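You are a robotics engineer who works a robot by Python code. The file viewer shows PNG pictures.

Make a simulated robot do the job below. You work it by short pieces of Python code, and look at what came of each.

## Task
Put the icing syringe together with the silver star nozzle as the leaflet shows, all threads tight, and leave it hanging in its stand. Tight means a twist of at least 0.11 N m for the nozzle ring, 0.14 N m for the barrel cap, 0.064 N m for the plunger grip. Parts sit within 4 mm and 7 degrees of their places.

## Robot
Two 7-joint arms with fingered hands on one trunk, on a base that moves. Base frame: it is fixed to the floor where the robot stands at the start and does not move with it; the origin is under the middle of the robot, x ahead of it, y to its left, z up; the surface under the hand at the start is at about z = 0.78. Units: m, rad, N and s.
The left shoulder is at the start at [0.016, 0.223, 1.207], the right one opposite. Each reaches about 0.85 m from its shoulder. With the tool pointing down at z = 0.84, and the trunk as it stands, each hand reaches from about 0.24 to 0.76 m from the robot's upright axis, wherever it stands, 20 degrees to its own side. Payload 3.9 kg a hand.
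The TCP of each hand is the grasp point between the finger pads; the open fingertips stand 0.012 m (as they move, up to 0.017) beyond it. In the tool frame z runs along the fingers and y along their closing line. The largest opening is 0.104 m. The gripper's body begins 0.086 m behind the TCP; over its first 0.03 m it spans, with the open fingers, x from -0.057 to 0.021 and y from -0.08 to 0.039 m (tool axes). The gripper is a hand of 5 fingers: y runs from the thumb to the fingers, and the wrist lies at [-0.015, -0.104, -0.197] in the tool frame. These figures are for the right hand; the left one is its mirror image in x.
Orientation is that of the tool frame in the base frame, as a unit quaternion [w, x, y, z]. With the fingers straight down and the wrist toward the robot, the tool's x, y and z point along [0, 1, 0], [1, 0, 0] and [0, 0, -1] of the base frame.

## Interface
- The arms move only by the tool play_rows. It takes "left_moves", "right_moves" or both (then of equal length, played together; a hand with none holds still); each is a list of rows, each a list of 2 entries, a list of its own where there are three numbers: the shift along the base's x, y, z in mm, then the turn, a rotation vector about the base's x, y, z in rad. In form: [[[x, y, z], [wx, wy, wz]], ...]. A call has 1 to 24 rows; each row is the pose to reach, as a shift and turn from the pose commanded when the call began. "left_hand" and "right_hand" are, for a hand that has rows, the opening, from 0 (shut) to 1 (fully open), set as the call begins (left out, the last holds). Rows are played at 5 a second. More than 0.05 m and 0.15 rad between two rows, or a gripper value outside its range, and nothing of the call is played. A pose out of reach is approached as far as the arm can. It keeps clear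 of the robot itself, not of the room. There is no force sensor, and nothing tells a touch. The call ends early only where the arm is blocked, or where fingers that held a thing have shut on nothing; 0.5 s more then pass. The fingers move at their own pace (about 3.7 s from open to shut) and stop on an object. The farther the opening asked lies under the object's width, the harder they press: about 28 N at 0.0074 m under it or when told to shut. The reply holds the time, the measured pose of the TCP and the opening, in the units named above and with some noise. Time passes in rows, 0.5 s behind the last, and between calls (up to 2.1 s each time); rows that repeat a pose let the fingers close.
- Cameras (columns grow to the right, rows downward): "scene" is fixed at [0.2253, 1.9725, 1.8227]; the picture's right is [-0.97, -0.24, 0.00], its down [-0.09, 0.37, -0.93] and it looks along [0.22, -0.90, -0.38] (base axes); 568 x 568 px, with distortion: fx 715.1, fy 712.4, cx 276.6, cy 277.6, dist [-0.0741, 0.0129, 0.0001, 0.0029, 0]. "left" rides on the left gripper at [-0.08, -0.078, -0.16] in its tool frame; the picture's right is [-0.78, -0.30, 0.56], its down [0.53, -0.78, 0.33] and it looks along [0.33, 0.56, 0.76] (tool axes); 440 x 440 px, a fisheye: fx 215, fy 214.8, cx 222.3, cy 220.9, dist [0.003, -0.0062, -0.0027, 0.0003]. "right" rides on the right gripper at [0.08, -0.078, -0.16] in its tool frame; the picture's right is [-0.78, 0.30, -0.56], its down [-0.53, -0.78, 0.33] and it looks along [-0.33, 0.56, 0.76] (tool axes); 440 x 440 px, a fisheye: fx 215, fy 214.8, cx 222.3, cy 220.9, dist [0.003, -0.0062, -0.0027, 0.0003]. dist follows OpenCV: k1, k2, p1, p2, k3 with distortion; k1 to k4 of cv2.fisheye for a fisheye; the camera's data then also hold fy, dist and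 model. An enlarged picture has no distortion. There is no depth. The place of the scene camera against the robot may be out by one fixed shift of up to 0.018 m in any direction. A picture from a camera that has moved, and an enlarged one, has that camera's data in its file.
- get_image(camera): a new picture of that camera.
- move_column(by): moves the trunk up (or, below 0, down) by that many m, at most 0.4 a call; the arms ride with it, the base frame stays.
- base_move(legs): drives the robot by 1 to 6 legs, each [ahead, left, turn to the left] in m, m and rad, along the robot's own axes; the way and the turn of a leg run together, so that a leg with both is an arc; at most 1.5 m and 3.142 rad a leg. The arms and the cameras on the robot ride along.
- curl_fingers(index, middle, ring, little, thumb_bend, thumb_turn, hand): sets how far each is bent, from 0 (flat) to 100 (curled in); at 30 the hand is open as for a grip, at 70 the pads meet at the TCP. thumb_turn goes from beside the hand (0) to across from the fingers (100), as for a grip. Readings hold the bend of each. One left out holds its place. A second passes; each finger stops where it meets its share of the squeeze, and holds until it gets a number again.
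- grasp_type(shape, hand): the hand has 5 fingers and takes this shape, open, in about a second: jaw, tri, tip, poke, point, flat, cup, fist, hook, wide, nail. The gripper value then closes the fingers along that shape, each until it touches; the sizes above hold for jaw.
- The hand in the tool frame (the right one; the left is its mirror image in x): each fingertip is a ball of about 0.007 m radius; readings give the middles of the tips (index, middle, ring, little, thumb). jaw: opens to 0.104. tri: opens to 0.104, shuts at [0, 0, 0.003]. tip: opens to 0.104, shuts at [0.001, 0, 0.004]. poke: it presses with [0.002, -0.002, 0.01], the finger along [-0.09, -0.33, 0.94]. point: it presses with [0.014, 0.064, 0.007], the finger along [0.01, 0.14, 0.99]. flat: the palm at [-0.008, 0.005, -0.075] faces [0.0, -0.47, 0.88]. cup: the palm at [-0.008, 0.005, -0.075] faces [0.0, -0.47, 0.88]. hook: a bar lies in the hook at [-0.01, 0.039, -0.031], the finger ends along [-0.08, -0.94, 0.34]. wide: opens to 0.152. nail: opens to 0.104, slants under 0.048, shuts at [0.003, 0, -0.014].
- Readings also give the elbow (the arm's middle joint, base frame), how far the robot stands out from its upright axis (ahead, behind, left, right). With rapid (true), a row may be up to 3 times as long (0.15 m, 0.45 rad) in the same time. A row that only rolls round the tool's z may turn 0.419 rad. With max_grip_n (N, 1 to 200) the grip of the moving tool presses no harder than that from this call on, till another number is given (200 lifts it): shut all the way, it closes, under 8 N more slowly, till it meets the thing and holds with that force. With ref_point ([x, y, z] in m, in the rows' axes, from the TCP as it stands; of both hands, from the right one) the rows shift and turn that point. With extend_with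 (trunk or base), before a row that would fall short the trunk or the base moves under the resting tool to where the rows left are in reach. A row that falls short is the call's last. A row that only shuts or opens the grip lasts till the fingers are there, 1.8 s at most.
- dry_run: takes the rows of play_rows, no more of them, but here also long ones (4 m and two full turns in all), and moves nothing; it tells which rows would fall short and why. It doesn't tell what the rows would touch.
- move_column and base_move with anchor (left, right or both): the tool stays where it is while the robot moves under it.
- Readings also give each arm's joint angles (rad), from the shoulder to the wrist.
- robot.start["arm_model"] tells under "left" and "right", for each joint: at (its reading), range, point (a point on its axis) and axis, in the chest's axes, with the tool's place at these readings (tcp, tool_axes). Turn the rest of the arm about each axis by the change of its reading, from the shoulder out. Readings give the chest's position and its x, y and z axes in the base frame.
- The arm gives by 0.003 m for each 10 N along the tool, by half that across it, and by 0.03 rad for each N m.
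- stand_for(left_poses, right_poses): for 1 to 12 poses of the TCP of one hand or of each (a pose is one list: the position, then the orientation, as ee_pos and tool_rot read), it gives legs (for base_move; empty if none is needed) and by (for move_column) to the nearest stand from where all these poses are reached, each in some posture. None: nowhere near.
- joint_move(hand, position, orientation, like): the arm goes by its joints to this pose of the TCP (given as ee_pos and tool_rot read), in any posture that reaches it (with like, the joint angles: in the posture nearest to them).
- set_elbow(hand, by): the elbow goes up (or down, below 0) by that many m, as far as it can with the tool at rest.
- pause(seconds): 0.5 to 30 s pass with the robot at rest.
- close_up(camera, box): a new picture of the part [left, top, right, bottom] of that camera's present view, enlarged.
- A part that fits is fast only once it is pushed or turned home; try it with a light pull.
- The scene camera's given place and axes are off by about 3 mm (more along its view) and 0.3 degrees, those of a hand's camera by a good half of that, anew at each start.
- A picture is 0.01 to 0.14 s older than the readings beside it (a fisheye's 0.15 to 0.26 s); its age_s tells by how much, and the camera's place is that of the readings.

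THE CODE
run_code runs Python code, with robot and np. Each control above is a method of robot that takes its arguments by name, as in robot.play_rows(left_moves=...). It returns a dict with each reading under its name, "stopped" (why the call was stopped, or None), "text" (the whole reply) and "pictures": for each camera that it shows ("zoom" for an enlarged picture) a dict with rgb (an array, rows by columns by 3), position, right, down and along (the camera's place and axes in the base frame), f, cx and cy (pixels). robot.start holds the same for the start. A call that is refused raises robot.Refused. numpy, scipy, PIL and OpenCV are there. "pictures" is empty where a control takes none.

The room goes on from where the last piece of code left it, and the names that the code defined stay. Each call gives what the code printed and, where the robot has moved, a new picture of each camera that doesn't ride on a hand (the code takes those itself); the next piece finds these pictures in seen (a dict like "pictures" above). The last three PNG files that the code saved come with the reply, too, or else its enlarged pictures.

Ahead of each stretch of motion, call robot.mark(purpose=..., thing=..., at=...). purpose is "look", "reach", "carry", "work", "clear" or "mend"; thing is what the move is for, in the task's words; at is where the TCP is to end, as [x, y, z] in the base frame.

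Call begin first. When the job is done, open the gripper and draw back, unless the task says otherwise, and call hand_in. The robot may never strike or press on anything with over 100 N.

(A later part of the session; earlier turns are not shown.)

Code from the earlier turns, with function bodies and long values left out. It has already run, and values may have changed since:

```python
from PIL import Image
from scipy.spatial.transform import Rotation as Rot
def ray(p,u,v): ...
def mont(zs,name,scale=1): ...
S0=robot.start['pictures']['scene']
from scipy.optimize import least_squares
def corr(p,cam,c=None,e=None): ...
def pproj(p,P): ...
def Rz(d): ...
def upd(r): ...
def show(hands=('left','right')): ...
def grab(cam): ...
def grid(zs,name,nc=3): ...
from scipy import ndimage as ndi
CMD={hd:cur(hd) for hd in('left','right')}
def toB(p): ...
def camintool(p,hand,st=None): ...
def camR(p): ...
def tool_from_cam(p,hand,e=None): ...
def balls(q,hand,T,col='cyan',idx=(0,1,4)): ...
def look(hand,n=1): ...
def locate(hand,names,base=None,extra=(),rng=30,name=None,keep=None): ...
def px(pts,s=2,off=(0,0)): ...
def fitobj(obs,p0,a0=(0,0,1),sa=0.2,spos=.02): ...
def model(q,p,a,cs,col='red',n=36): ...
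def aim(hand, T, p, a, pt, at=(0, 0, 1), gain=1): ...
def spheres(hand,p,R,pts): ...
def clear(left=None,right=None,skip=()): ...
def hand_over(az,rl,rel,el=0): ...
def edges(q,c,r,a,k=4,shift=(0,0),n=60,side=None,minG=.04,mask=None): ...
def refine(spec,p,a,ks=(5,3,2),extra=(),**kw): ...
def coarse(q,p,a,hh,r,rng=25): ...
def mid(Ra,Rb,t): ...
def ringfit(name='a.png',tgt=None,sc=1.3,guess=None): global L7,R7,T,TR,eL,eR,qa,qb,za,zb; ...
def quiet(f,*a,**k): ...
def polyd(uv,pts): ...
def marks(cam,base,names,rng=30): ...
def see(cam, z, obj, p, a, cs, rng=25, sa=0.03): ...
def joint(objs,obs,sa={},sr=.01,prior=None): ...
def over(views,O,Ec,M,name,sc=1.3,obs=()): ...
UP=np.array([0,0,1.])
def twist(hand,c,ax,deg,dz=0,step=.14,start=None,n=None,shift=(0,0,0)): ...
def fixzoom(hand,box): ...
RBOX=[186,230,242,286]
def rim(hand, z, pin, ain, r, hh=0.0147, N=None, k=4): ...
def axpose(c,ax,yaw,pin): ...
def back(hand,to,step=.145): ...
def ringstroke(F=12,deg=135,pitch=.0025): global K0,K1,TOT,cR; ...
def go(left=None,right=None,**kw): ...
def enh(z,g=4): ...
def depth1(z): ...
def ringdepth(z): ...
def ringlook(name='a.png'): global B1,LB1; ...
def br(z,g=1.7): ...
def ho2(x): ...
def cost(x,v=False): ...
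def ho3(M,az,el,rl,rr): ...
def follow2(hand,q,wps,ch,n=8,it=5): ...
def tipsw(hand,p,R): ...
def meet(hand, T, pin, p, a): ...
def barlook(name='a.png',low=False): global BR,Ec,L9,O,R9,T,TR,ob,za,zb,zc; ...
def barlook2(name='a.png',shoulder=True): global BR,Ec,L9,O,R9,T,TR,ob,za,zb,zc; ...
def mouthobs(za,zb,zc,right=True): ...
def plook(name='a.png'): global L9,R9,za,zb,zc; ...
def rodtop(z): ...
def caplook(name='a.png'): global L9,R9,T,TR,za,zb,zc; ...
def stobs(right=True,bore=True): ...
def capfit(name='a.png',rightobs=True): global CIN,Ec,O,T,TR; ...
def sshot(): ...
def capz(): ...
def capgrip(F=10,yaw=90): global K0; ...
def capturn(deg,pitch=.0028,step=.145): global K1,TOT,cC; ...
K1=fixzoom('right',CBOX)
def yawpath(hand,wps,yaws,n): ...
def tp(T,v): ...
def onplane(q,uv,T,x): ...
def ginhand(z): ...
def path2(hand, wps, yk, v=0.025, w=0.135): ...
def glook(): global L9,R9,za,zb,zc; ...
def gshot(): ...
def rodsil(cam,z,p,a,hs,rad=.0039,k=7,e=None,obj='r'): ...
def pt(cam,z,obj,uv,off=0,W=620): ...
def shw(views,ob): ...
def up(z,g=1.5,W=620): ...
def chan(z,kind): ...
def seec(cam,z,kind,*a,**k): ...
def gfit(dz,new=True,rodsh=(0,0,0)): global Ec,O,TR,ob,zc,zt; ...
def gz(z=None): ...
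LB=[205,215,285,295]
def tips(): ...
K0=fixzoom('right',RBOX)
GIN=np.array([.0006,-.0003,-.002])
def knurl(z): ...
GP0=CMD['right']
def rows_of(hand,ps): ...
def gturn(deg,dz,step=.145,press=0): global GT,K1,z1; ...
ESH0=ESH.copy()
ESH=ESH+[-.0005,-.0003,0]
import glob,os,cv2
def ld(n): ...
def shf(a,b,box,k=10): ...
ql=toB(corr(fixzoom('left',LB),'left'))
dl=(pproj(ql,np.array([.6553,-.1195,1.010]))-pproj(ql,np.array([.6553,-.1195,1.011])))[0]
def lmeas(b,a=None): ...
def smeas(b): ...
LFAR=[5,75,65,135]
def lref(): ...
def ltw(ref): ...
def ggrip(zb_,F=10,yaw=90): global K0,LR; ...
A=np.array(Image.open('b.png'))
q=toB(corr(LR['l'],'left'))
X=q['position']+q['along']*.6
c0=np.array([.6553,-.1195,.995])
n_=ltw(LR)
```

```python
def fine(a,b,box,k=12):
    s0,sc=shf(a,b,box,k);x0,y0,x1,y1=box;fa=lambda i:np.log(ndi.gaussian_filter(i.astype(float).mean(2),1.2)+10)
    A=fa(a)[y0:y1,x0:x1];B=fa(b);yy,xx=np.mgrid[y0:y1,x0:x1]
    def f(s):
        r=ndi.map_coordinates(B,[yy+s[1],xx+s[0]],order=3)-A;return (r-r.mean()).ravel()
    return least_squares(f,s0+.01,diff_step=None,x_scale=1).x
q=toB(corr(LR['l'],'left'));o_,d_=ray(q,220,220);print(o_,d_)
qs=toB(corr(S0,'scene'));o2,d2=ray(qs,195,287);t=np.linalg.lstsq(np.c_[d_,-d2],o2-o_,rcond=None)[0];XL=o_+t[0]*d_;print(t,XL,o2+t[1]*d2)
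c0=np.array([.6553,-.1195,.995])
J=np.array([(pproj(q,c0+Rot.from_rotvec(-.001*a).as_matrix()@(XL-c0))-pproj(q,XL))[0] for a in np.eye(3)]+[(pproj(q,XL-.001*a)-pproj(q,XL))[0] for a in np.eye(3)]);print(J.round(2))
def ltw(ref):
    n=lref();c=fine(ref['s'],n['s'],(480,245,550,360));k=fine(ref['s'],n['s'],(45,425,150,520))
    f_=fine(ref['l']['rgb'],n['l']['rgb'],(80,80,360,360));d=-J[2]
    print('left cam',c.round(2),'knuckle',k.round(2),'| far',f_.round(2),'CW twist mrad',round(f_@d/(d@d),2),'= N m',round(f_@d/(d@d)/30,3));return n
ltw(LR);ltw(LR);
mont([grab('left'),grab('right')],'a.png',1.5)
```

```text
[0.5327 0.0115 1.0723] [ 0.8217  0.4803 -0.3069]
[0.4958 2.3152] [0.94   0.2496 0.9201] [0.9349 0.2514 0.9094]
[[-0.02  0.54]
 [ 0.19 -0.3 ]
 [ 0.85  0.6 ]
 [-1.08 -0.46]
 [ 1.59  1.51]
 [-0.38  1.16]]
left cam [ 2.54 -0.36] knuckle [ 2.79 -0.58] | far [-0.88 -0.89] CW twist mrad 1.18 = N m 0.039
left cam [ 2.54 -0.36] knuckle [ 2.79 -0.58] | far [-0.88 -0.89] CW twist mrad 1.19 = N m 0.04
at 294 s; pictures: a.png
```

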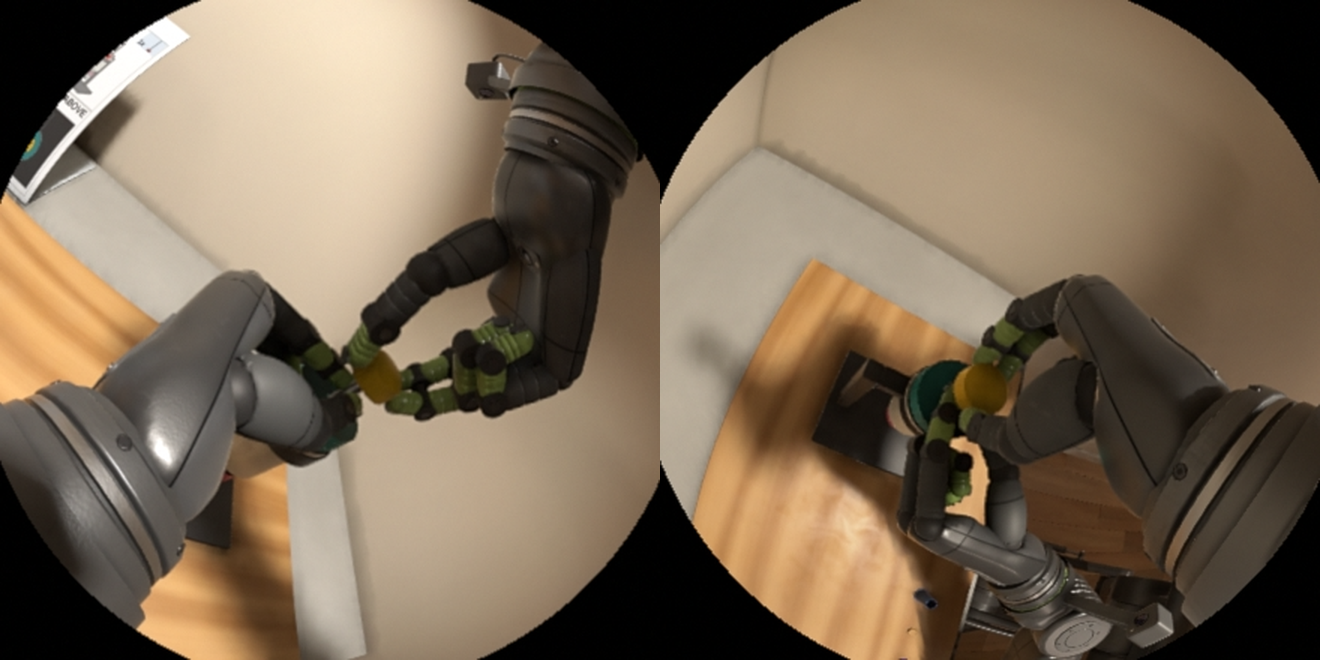

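```python
PAT={'left':[('left',[5,75,65,135],XL[2]),('left',[60,10,120,70],None),('left',[190,385,250,440][:2]+[245,440],.782),('left',[125,340,185,400],.797),('left',[150,385,205,440],.7945),('left',[10,125,60,175],.785)],
     'right':[('right',[80,155,130,205],.7945),('right',[42,75,92,125],.78),('right',[88,268,138,318],.80),('right',[150,372,210,432],.81),('right',[40,280,100,340],.7945),('right',[105,215,150,260],.80)]}
def gauge0():
    o={h_:[robot.close_up(camera=c,box=b)['pictures']['zoom'] for c,b,z in PAT[h_]] for h_ in PAT};o['s']=gshot();return o
def info(a,box):
    x0,y0,x1,y1=box;A=np.log(ndi.gaussian_filter(a.astype(float).mean(2),3)+10)[y0:y1,x0:x1];gy,gx=np.gradient(A);G=np.stack([gx.ravel(),gy.ravel()],1);w,V=np.linalg.eigh(G.T@G);return (V*np.sqrt(np.minimum(np.maximum(w-.02,0),1.))).T
def gauge(r,n=None):
    n=n or gauge0();c0=np.array([.6553,-.1195,1.0])
    for h_ in PAT:
        A=[];b=[];bx=(70,70,370,370)
        for (c,_,zz),z0,z1_ in zip(PAT[h_],r[h_],n[h_]):
            q=toB(corr(z0,c));o_,d_=ray(q,220,220);X=o_+d_*((zz-o_[2])/d_[2] if zz else .53)
            J=np.array([(pproj(q,c0+Rot.from_rotvec(-.001*a).as_matrix()@(X-c0))-pproj(q,X))[0] for a in np.eye(3)]+[(pproj(q,X-.001*a)-pproj(q,X))[0] for a in np.eye(3)]).T
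            W=info(z0['rgb'],bx)/.08;A.append(W@J);b.append(W@fine(z0['rgb'],z1_['rgb'],bx,20))
        if h_=='left':
            q=toB(corr(r['s'],'scene'))
            for bx,X in[((480,245,550,360),np.array([.528,.016,1.078])),((45,425,150,520),np.array([.652,-.03,1.005]))]:
                J=np.array([(pproj(q,c0+Rot.from_rotvec(.001*a).as_matrix()@(X-c0))-pproj(q,X))[0] for a in np.eye(3)]+[(pproj(q,X+.001*a)-pproj(q,X))[0] for a in np.eye(3)]).T
                A.append(J/.15);b.append(fine(r['s']['rgb'],n['s']['rgb'],bx)/.15)
        A=np.vstack(A+[np.eye(6)/10]);b=np.concatenate(b+[np.zeros(6)]);s=least_squares(lambda x:A@x-b,np.zeros(6),loss='soft_l1');sd_=np.sqrt(np.diag(np.linalg.inv(A.T@A)))
        print(h_,'rot mrad',s.x[:3].round(2),'shift mm',s.x[3:].round(2),'twist N m',round(s.x[2]/30,3),'+-',round(sd_[2]/30,3),'res',s.fun[:-6].round(1))
    return n
Ga=gauge0();gauge(Ga)
grid([z['rgb'] for h_ in PAT for z in Ga[h_]],'b.png');Image.open('b.png').resize((900,1200)).save('b.png')
```

```text
left rot mrad [-0.   -0.01 -0.  ] shift mm [-0.  0.  0.] twist N m -0.0 +- 0.002 res [-0.   0.   0.   0.  -0.1 -0.   0.1  0.   0.   0.1 -0.   0.  -0.1  0.1  0.  -0. ]
right rot mrad [-0.06  0.06  0.  ] shift mm [ 0.01  0.01 -0.  ] twist N m 0.0 +- 0.002 res [-0.1  0.   0.1 -0.   0.  -0.1 -0.2 -0.1  0.3  0.  -0.2 -0.1]
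at 294 s; pictures: b.png
```

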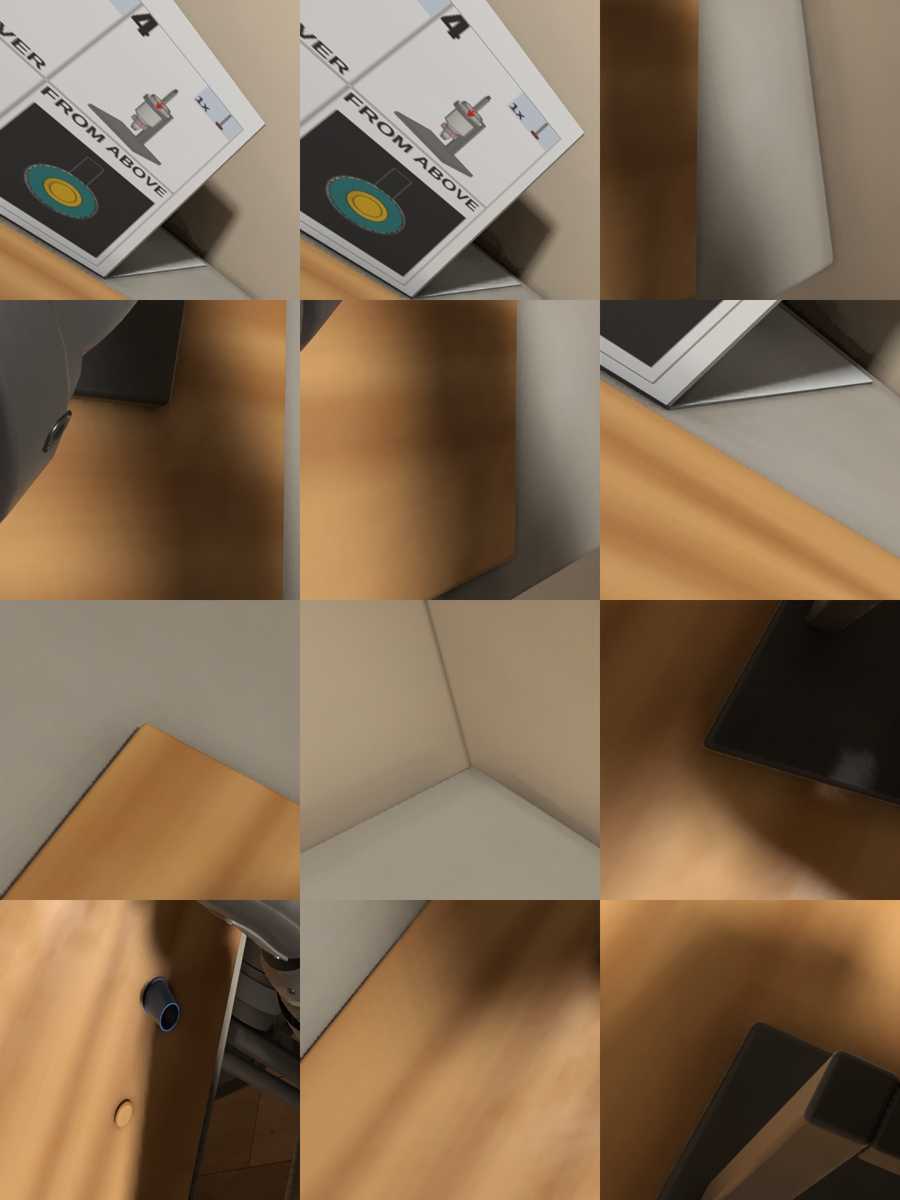

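```python
SUB={'left':[(0,(80,80,360,360),XL[2]),(2,(280,250,380,415),.782),(2,(120,60,170,380),.7945),(3,(150,40,290,170),.80),(4,(250,280,335,415),.7945),(5,(60,80,410,300),.785)],
     'right':[(0,(130,160,300,300),.7945),(1,(150,120,350,330),.78),(2,(135,120,280,270),.80),(3,(200,105,275,205),.82),(3,(160,285,205,340),.795),(5,(170,165,300,290),.80)]}
def hp(i):
    a=np.log(i.astype(float)+10);return ndi.gaussian_filter(a,(1.3,1.3,0))-ndi.gaussian_filter(a,(5,5,0))
def fine2(a,b,box,k=16):
    s0,sc=shf(a,b,box,k);x0,y0,x1,y1=box;A=hp(a)[y0:y1,x0:x1];B=hp(b);yy,xx=np.mgrid[y0:y1,x0:x1]
    gy,gx=np.gradient(A,axis=(0,1));G=np.stack([gx.ravel(),gy.ravel()],1);m=np.linalg.norm(G,axis=1);m=m>max(.006,.25*np.percentile(m,99.5));G=G[m];H=G.T@G;s=s0.copy()
    w,V=np.linalg.eigh(H)
    if w[0]<.04*w[1]: s=V[:,1]*(V[:,1]@s)
    for i in range(8):
        r=(np.stack([ndi.map_coordinates(B[...,c],[yy+s[1],xx+s[0]],order=3) for c in range(3)],2)-A).ravel()[m];s=s-np.linalg.pinv(H,.04)@G.T@r
    return s,(V*np.array([float(w[0]>=.04*w[1]),1])).T
def gauge(r,n=None,hands=('left','right')):
    n=n or gauge0();c0=np.array([.6553,-.1195,1.0])
    Jf=lambda q,X,sg:np.array([(pproj(q,c0+Rot.from_rotvec(sg*.001*a).as_matrix()@(X-c0))-pproj(q,X))[0] for a in np.eye(3)]+[(pproj(q,X+sg*.001*a)-pproj(q,X))[0] for a in np.eye(3)]).T
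    for h_ in hands:
        A=[];b=[]
        for i,bx,zz in SUB[h_]:
            z0,z1_=r[h_][i],n[h_][i];q=toB(corr(z0,h_));o_,d_=ray(q,(bx[0]+bx[2])/2,(bx[1]+bx[3])/2);X=o_+d_*(zz-o_[2])/d_[2]
            s,W=fine2(z0['rgb'],z1_['rgb'],bx);A.append(W@Jf(q,X,-1)/.1);b.append(W@s/.1)
        if h_=='left':
            q=toB(corr(r['s'],'scene'))
            for bx,X in[((480,245,550,360),np.array([.528,.016,1.078])),((45,425,150,520),np.array([.652,-.03,1.005]))]:
                s,W=fine2(r['s']['rgb'],n['s']['rgb'],bx,12);A.append(W@Jf(q,X,1)/.15);b.append(W@s/.15)
        A=np.vstack(A+[np.eye(6)/10]);b=np.concatenate(b+[np.zeros(6)]);s=least_squares(lambda x:A@x-b,np.zeros(6),loss='soft_l1');sd_=np.sqrt(np.diag(np.linalg.inv(A.T@A)))
        print(h_,'rot mrad',s.x[:3].round(2),'shift mm',s.x[3:].round(2),'twist N m',round(s.x[2]/30,3),'+-',round(sd_[2]/30,3),'res',s.fun[:-6].round(1))
    return n
gauge(Ga)
go(right=[CMD['right']],right_hand=.41)
Gb=gauge(Ga);gz();knurl(fixzoom('right',RBOX));tips();ltw(LR)
lmeas(fixzoom('left',LB)['rgb']);smeas(Gb['s']['rgb'])
grid([up(Ga['s']),up(Gb['s']),up(fixzoom('left',LB))],'b.png')
```

```text
left rot mrad [0. 0. 0.] shift mm [-0. -0.  0.] twist N m 0.0 +- 0.002 res [-0.   0.   0.1 -0.   0.   0.   0.1  0.  -0.1  0.   0.   0.  -0.   0.1  0.  -0. ]
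right rot mrad [-0.    0.01  0.01] shift mm [ 0. -0.  0.] twist N m 0.0 +- 0.002 res [-0.  -0.   0.   0.  -0.1 -0.  -0.   0.1 -0.   0.   0.   0.1]
r m-c [-0.8  0.3  1.2] [-7.1  9.   0.1] w 0.0426 el [ 0.38 -0.16  1.25] [0.698, -3.665]
left rot mrad [0.23 0.63 1.53] shift mm [ 0.64  0.6  -0.15] twist N m 0.051 +- 0.002 res [ -1.4  -1.    0.5   0.9   0.   -0.5  -7.5 -10.3   0.3  -1.1   0.2  -1.9   0.8   0.    1.1  -0.8]
right rot mrad [-1.    0.58  1.07] shift mm [-1.18 -0.53 -0.21] twist N m 0.036 +- 0.002 res [ 1.3  2.7 -0.1  1.1 -0.5 -2.5 -0.2  0.5 -0.2  0.1 -2.6 -2.6]
grip bottom z 1010.0 side -0.3 score 71
knurl N 30 29 phase 2.81 amp 1.84 in tool [ 1.9 -1.5 -2.5] [-0.01  -0.003 -1.   ]
[[-1.1, 5.9, 3.3], [0.1, -9.1, 2.4]] [[9.6, 28.7, 4.5], [-7.5, 29.5, 3.5], [0.2, -29.5, 2.8]] cmd [ 0.6537 -0.12    1.0192]
left cam [-0.41  0.1 ] knuckle [-0.63  0.33] | far [0.61 0.37] CW twist mrad -0.68 = N m -0.023
grip [-5.6  4.6] 0.85 hole [ 1.  -0.4] 0.97 cap [ 0.  -0.6] 1.0 down rel hole 1.47 rel cap 1.34 rel hand 1.28
[-4.  6.] 0.99 [-3.  -0.4] 0.99 lefthand [-2.4 -0.8] down rel hole 1.52
at 295 s; pictures: scene, b.png
```

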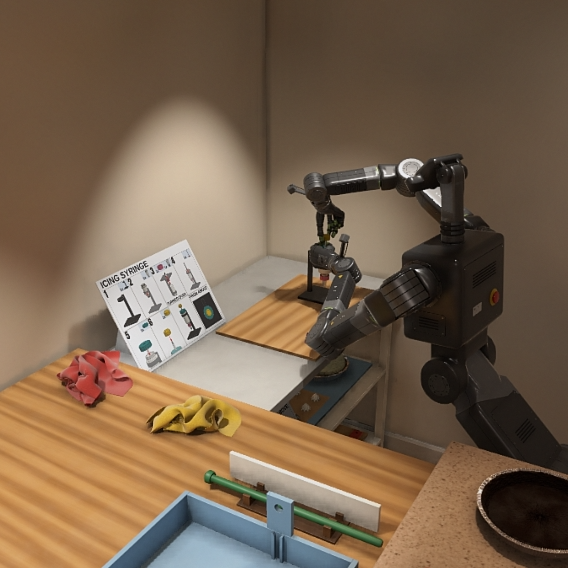

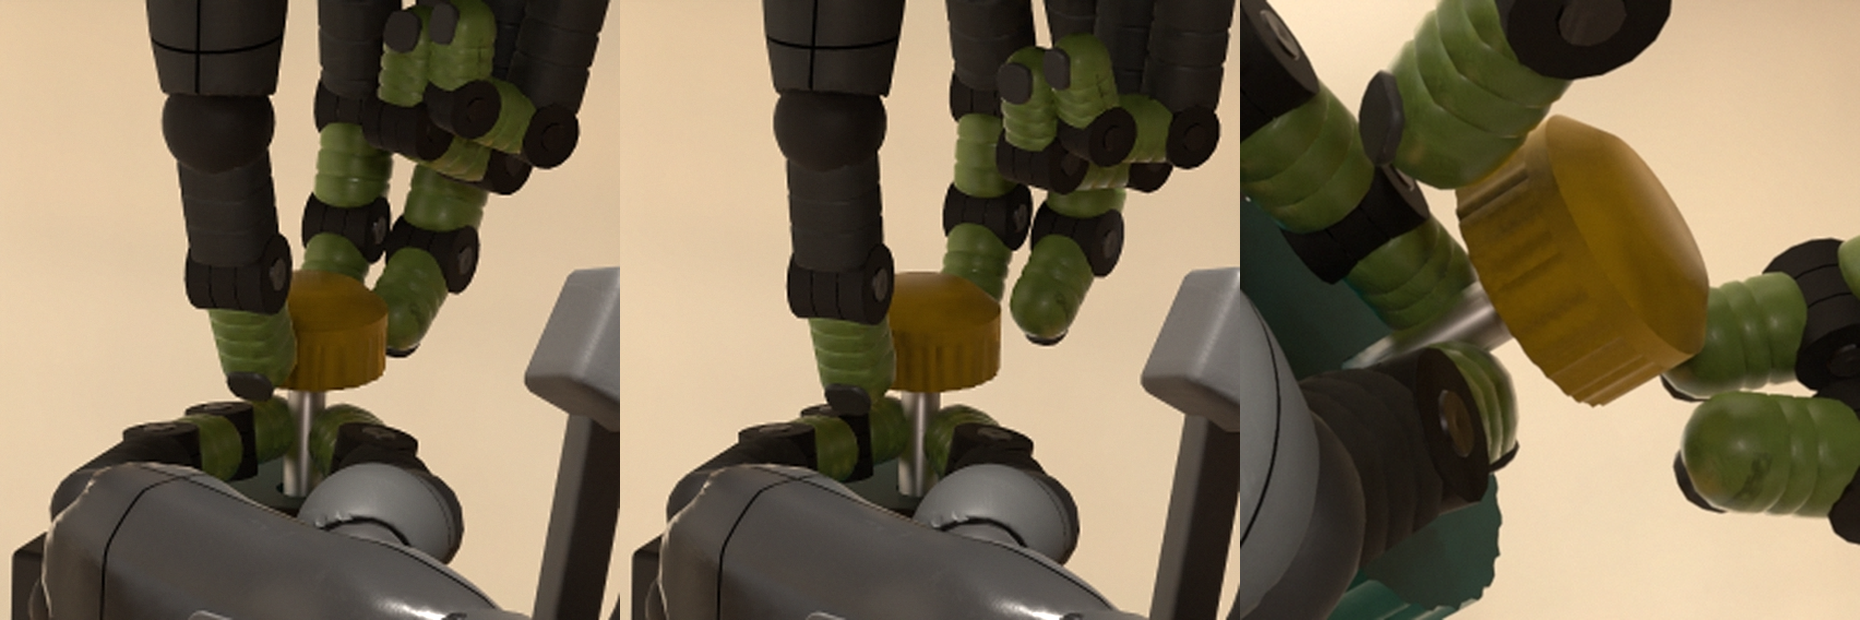

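```python
ESH=ESH0+[.0005,.0003,0]
def gback(zb_,F=10,yaw=90):
    global K0
    to=(np.r_[GP0[0][:2]+[.0002,.0003],zb_+.0098],GP0[1])
    if yaw!=90: to=twist('right',to[0]+to[1]@GIN,UP,yaw-90,0,start=to,shift=ESH*(90-yaw)/185)[-1]
    go(right=back('right',to))
    go(right=[CMD['right']],right_hand=0,max_grip_n=F)
    K0=fixzoom('right',RBOX);gz();knurl(K0);tips()
ESH=ESH-[.0002,.0003,0]
gback(1.0100,10);gturn(185,-.0005,press=.0008)
Ga=gauge(Gb,hands=('left',));lmeas(fixzoom('left',LB)['rgb']);smeas(Ga['s']['rgb'])
```

```text
r m-c [-0.6  1.9  0. ] [ 9.4 -5.7 -0.1] w 0.043 el [ 0.37 -0.24  1.16] [3.84, -0.349]
r m-c [-0.7  1.6 -0.4] [ 9.1 -3.8 -4. ] w 0.0256 el [ 0.37 -0.24  1.16] [3.84, -0.349]
grip bottom z 1010.04 side -0.3 score 19
knurl N 30 30 phase -3.18 amp 5.64 in tool [ 0.4 -1.1 -2.3] [-0.002 -0.008 -1.   ]
[[-1.1, 5.9, 3.3], [0.3, -9.5, 1.6]] [[8.0, 19.5, 5.1], [-9.2, 17.6, 4.4], [-0.6, -22.3, 2.8]] cmd [ 0.6586 -0.1202  1.0198]
r m-c [-1.6  0.7  0.1] [-2.5  3.4 -3.9] w 0.0227 el [ 0.38 -0.16  1.25] [0.698, -3.665]
grip bottom z 1009.47 side -0.1 score 49
knurl N 30 29 phase -0.87 amp 2.12 in tool [ 0.4 -0.6 -2.4] [-0.007 -0.015 -1.   ]
[[-1.1, 5.9, 3.3], [0.2, -10.1, 3.4]] [[9.3, 19.1, 4.4], [-9.4, 16.8, 3.8], [-0.4, -20.8, 3.4]] cmd [ 0.6547 -0.1194  1.0183]
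total 925
left rot mrad [ 0.09 -0.39 -0.55] shift mm [-0.34 -0.01 -0.  ] twist N m -0.018 +- 0.002 res [ 0.   1.  -1.3 -1.1  0.   0.7  2.5  3.3  0.3  0.7  0.3  0.3 -0.3 -0.2 -2.4  1.3]
grip [-6.2  6.8] 0.89 hole [-0.2 -1. ] 0.98 cap [-0.2 -1.6] 1.0 down rel hole 1.64 rel cap 1.69 rel hand 1.57
[-0.4  7.8] 0.99 [-1.4  0. ] 0.99 lefthand [-1.4 -0.2] down rel hole 1.86
at 307 s; pictures: scene, b.png
```

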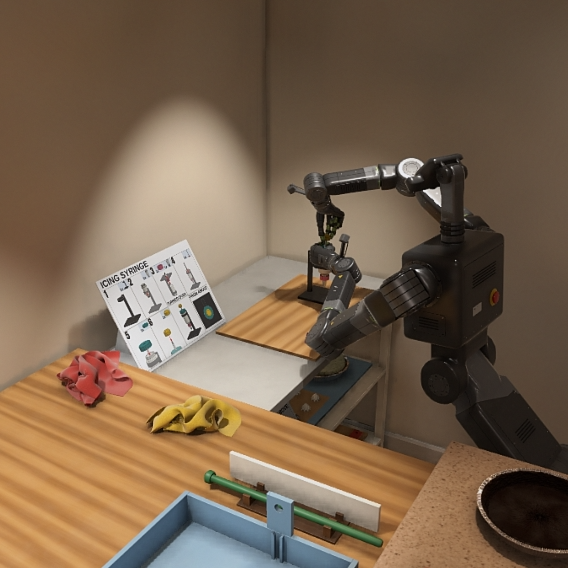

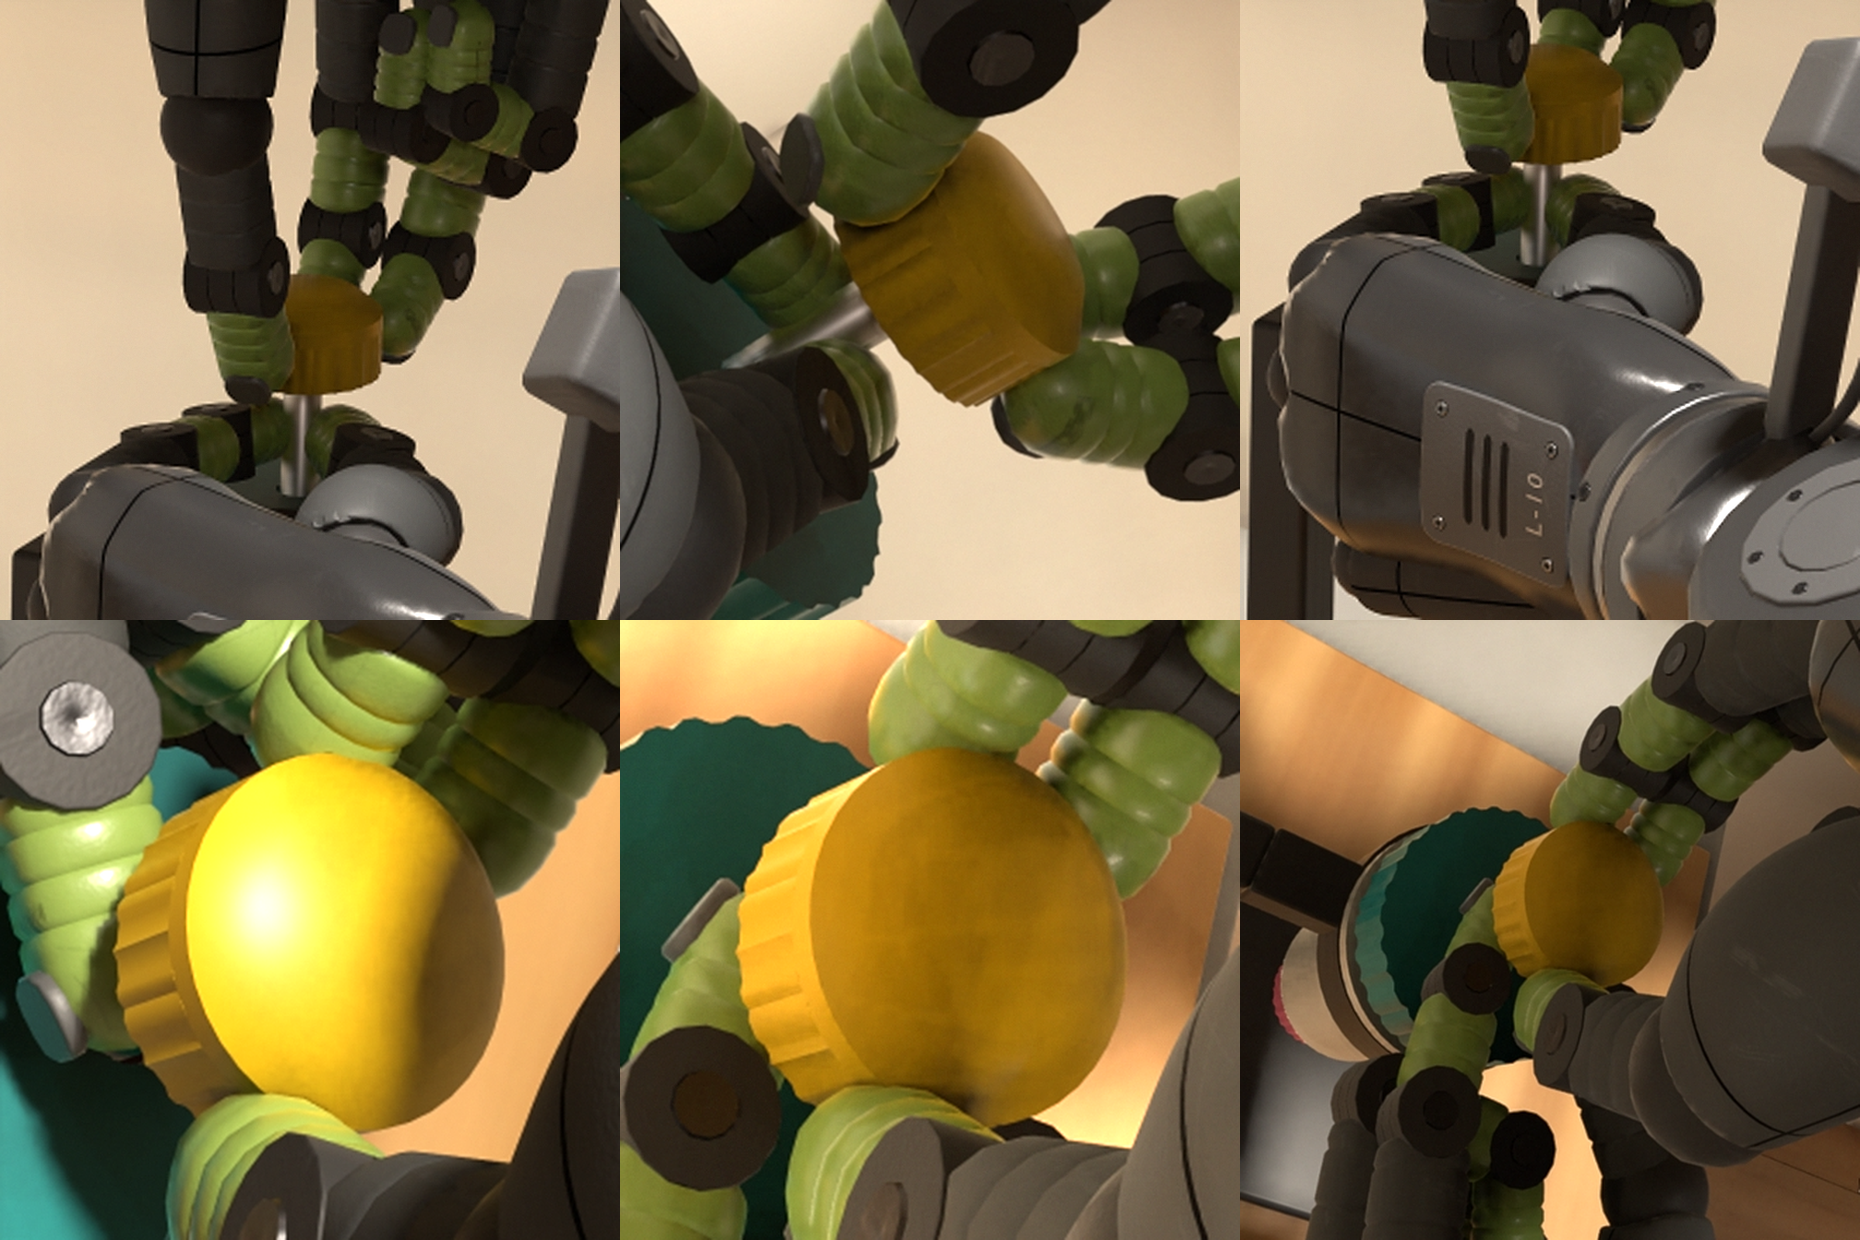

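```python
go(right=[CMD['right']],right_hand=.41)
Gb=gauge(Ga);gz();knurl(fixzoom('right',RBOX))
gback(1.0095,10);gturn(185,-.0005,press=.0008)
Ga=gauge(Gb,hands=('left',));lmeas(fixzoom('left',LB)['rgb']);smeas(Ga['s']['rgb'])
```

```text
r m-c [-1.9  1.3  0.7] [-4.7  5.2 -1.9] w 0.0425 el [ 0.38 -0.16  1.25] [0.698, -3.665]
left rot mrad [-0.08  0.13 -0.02] shift mm [ 0.2  -0.08 -0.03] twist N m -0.001 +- 0.002 res [ 0.5 -1.1  1.3  1.4  0.  -0.5 -1.7 -1.8 -0.4 -0.7 -0.8  0.1  0.1  0.1  2.7 -1.5]
right rot mrad [-0.29  1.1  -8.48] shift mm [-0.19  0.47  0.61] twist N m -0.283 +- 0.002 res [-6.5 -0.5  0.  -2.3 -0.4  0.6 -0.2 -0.2  0.2  0.   0.7  5.4]
grip bottom z 1009.52 side -0.3 score 71
knurl N 30 30 phase -0.4 amp 2.06 in tool [ 1.  -0.1 -2.1] [-0.007 -0.008 -1.   ]
r m-c [-1.2  1.1 -0.3] [13.  -3.2 -4.1] w 0.0427 el [ 0.37 -0.24  1.16] [3.84, -0.349]
r m-c [-1.3  0.8 -0.4] [12.7 -1.2 -8. ] w 0.0249 el [ 0.37 -0.24  1.16] [3.84, -0.349]
grip bottom z 1009.9 side 0.4 score 14
knurl N 30 30 phase -3.91 amp 5.85 in tool [ 0.9 -1.3 -1.9] [ 0.008 -0.013 -1.   ]
[[-2.3, 5.4, 4.4], [-0.3, -10.4, 2.4]] [[9.6, 18.0, 3.7], [-8.2, 18.0, 4.2], [-0.3, -21.1, 3.0]] cmd [ 0.6586 -0.1202  1.0193]
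r m-c [-1.6  0.9  0.7] [-2.6  3.4 -1.9] w 0.0231 el [ 0.38 -0.16  1.26] [0.698, -3.665]
grip bottom z 1009.09 side -1.4 score 53
knurl N 30 29 phase -1.17 amp 1.57 in tool [ 1.2 -0.6 -2.4] [-0.003 -0.018 -1.   ]
[[-2.3, 6.8, 5.6], [0.1, -7.7, 1.9]] [[9.3, 18.9, 3.5], [-8.5, 17.2, 3.6], [-0.7, -20.7, 2.9]] cmd [ 0.6547 -0.1194  1.0178]
total 1110
left rot mrad [-0.55 -0.84 -2.28] shift mm [-0.77 -0.13  0.16] twist N m -0.076 +- 0.002 res [ 0.  -0.5 -1.5  0.3  0.   0.3  4.6  7.1  1.2 -1.   0.3  0.6 -0.3 -0.2 -0.1  3.4]
grip [-10.    1.4] 0.87 hole [-2.8 -7.6] 0.97 cap [-2.8 -7.6] 1.0 down rel hole 1.93 rel cap 1.93 rel hand 1.66
[-5.8  9.2] 0.99 [-6.  -0.4] 0.81 lefthand [-0.2  0.2] down rel hole 2.29
at 321 s; pictures: scene, b.png
```

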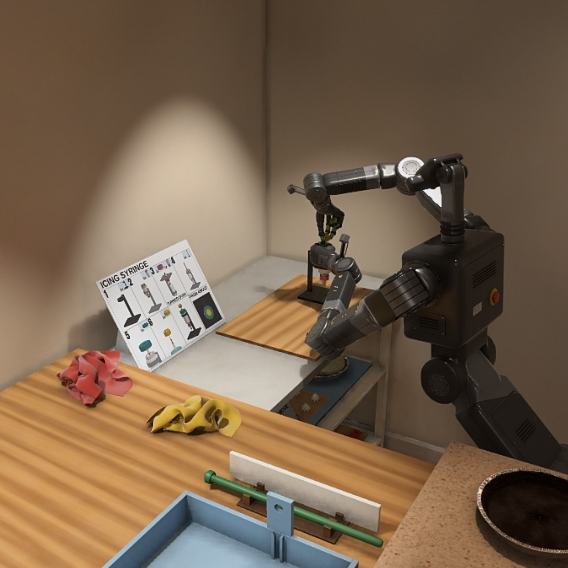

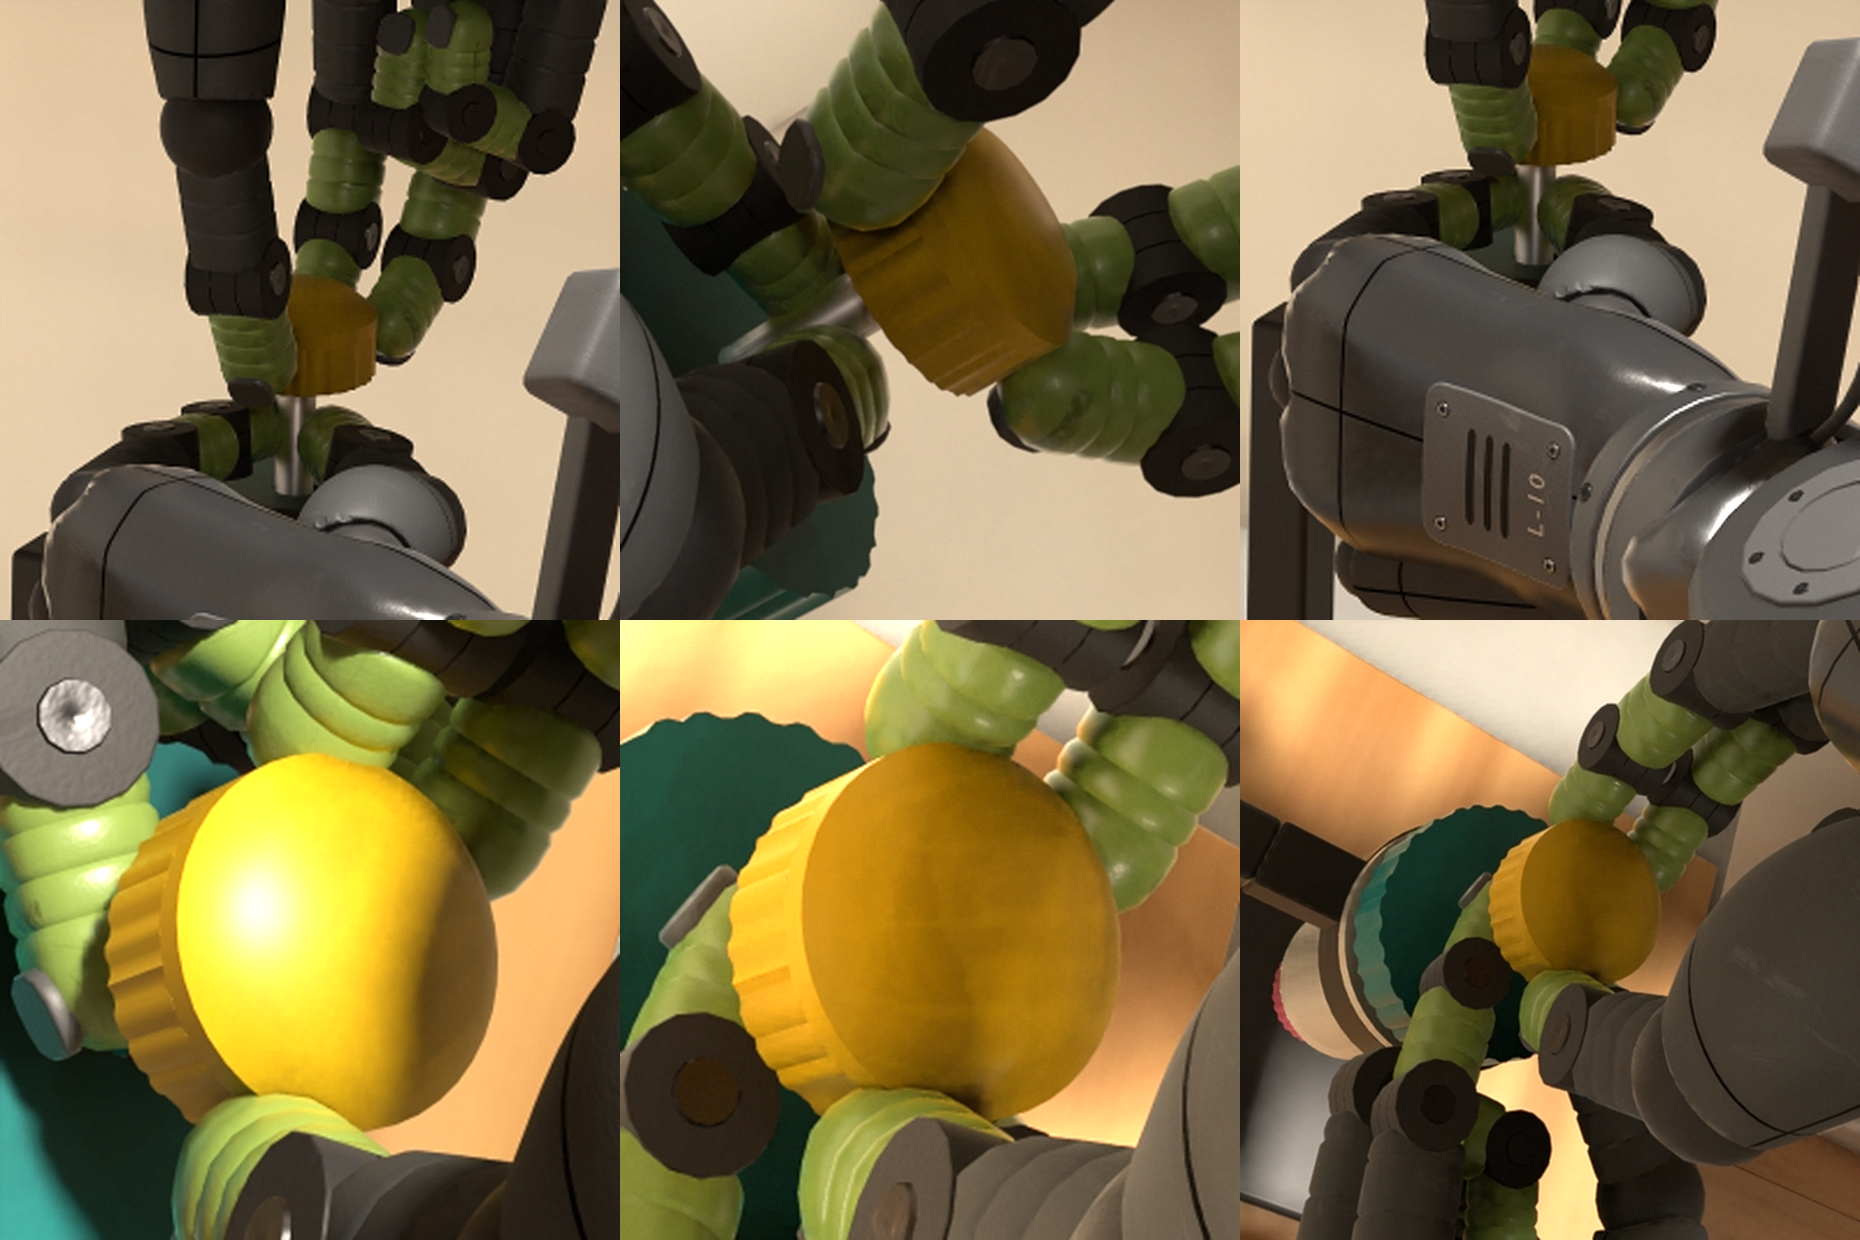

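```python
Ga=gauge(Gb,hands=('left',));ltw(dict(s=Gb['s']['rgb'],l=Gb['left'][0]))
upd(robot.get_image(camera='left')) if False else None
gz();knurl(fixzoom('right',RBOX));L1=fixzoom('left',LB);lmeas(L1['rgb']);smeas(Ga['s']['rgb'])
show(['left','right'])
grid([up(Gb['s'],2),up(Ga['s'],2),up(fixzoom('left',[205,230,250,275]),2)],'b.png')
```

```text
left rot mrad [-0.54 -0.84 -2.28] shift mm [-0.77 -0.13  0.16] twist N m -0.076 +- 0.002 res [-0.  -0.5 -1.5  0.4  0.   0.2  4.6  7.1  1.2 -1.   0.3  0.6 -0.3 -0.2 -0.1  3.4]
left cam [1.86 0.74] knuckle [2.95 0.17] | far [-1.47 -0.96] CW twist mrad 1.69 = N m 0.056
grip bottom z 1009.09 side -1.4 score 49
knurl N 30 29 phase -1.21 amp 1.55 in tool [ 1.2 -0.5 -2.4] [-0.001 -0.017 -1.   ]
grip [-10.    1.4] 0.87 hole [-2.8 -7.6] 0.97 cap [-2.8 -7.6] 1.0 down rel hole 1.93 rel cap 1.93 rel hand 1.66
[-5.8  9.2] 0.99 [-6.  -0.4] 0.81 lefthand [-0.2  0.2] down rel hole 2.29
t 320.6 stopped None base [0.1553, 0.1305, -0.458] chest [0.1122 0.1708 1.1066]
left p [ 0.6539 -0.1144  0.9913] z [ 0.311 -0.95  -0.001] y [0.95  0.311 0.003] w 0.0023 elbow [0.426 0.32  0.885]
   q [0.92, -0.021, -1.059, 1.555, -0.475, -0.829, 2.632] bend [67.0, 100.0, 100.0, 100.0, 67.0, 100.0]
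   tips [[-2.3, 6.8, 5.6], [8.4, -1.9, -58.4], [24.9, -4.9, -64.9], [36.9, -6.2, -69.9], [0.1, -7.7, 1.9]]
right p [ 0.6531 -0.1185  1.0185] z [ 0.001  0.012 -1.   ] y [-0.089 -0.996 -0.012] w 0.0231 elbow [ 0.384 -0.157  1.257]
   q [2.21, 0.227, -2.171, 1.168, 1.73, -1.789, 2.203] bend [61.0, 63.0, 100.0, 100.0, 61.0, 100.0]
   tips [[9.3, 18.9, 3.5], [-8.5, 17.2, 3.6], [-25.6, -5.2, -65.5], [-36.7, -6.5, -70.0], [-0.7, -20.7, 2.9]]
at 321 s; pictures: b.png
```

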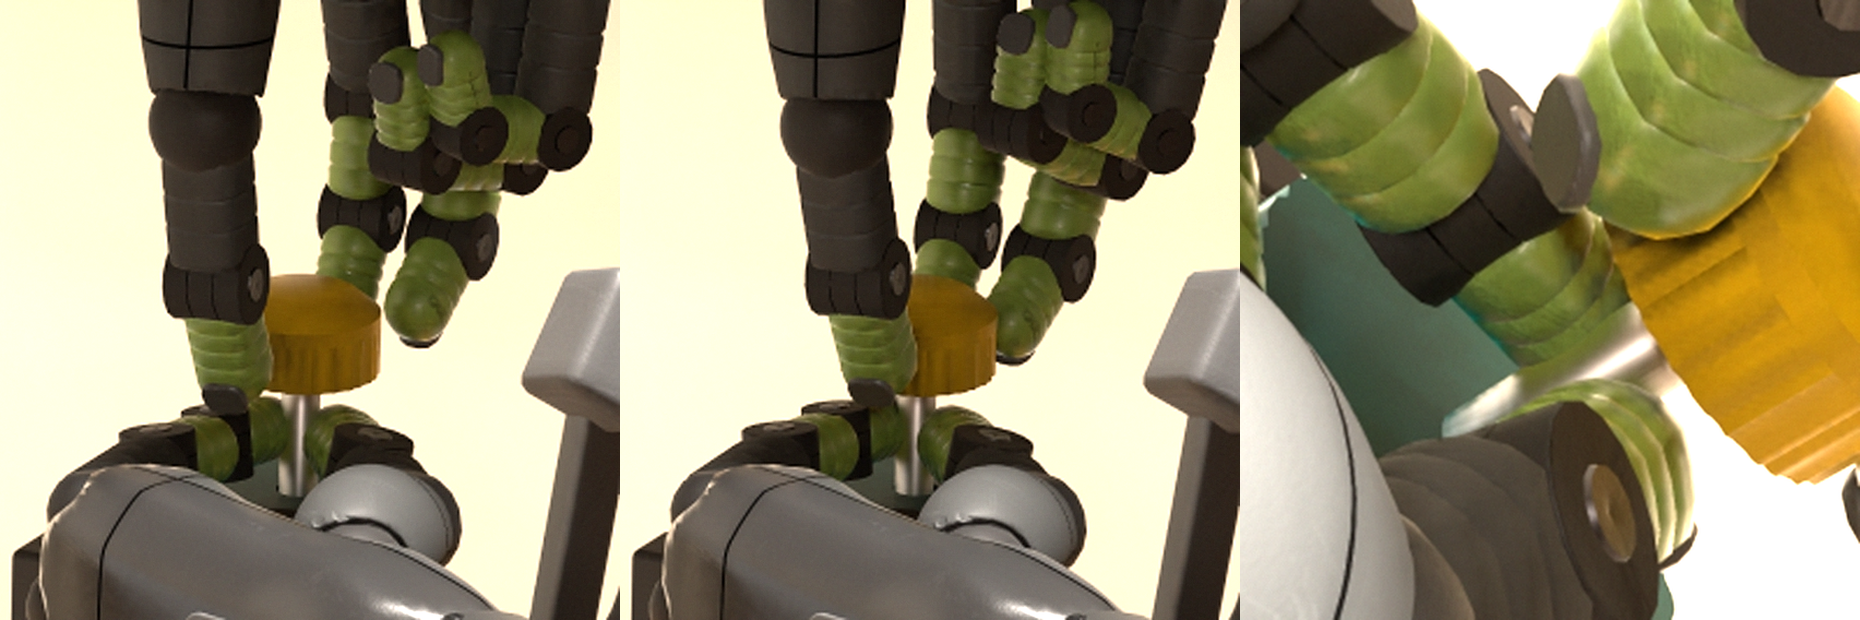

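```python
ESH=ESH0.copy()
gturn(18,0,step=.08)
Gc=gauge(Gb,hands=('left',));ltw(dict(s=Gb['s']['rgb'],l=Gb['left'][0]));smeas(Gc['s']['rgb'])
grid([up(Ga['s'],2),up(Gc['s'],2),up(fixzoom('left',[205,230,250,275]),2),up(fixzoom('right',[150,200,270,320]),2),up(K1,2),up(fixzoom('left',LB),2)],'b.png')
```

```text
r m-c [-1.7  0.4  0.8] [-2.9  4.   0.3] w 0.0222 el [ 0.4  -0.13  1.24] [0.349, -4.014]
grip bottom z 1009.66 side -0.5 score 77
knurl N 30 29 phase -3.01 amp 1.74 in tool [ 2.8 -0.4 -2.6] [-0.006 -0.002 -1.   ]
[[-1.8, 6.0, 4.0], [0.8, -8.8, 1.8]] [[10.2, 18.8, 5.2], [-7.5, 16.3, 3.5], [0.5, -20.8, 3.1]] cmd [ 0.6544 -0.119   1.0178]
total 1128
left rot mrad [ 0.42  0.27 -0.83] shift mm [-0.15  0.49 -0.22] twist N m -0.028 +- 0.002 res [ 0.2  0.  -0.6  0.   0.   0.7 -1.9 -2.4  2.   0.5  0.1 -0.1  1.  -0.1 -0.9 -1.4]
left cam [-1.21  1.47] knuckle [-0.96  1.46] | far [0.41 0.24] CW twist mrad -0.45 = N m -0.015
[-4.6  7.4] 0.99 [-3.8 -0.4] 0.94 lefthand [-3.4  1. ] down rel hole 1.86
at 322 s; pictures: scene, b.png
```

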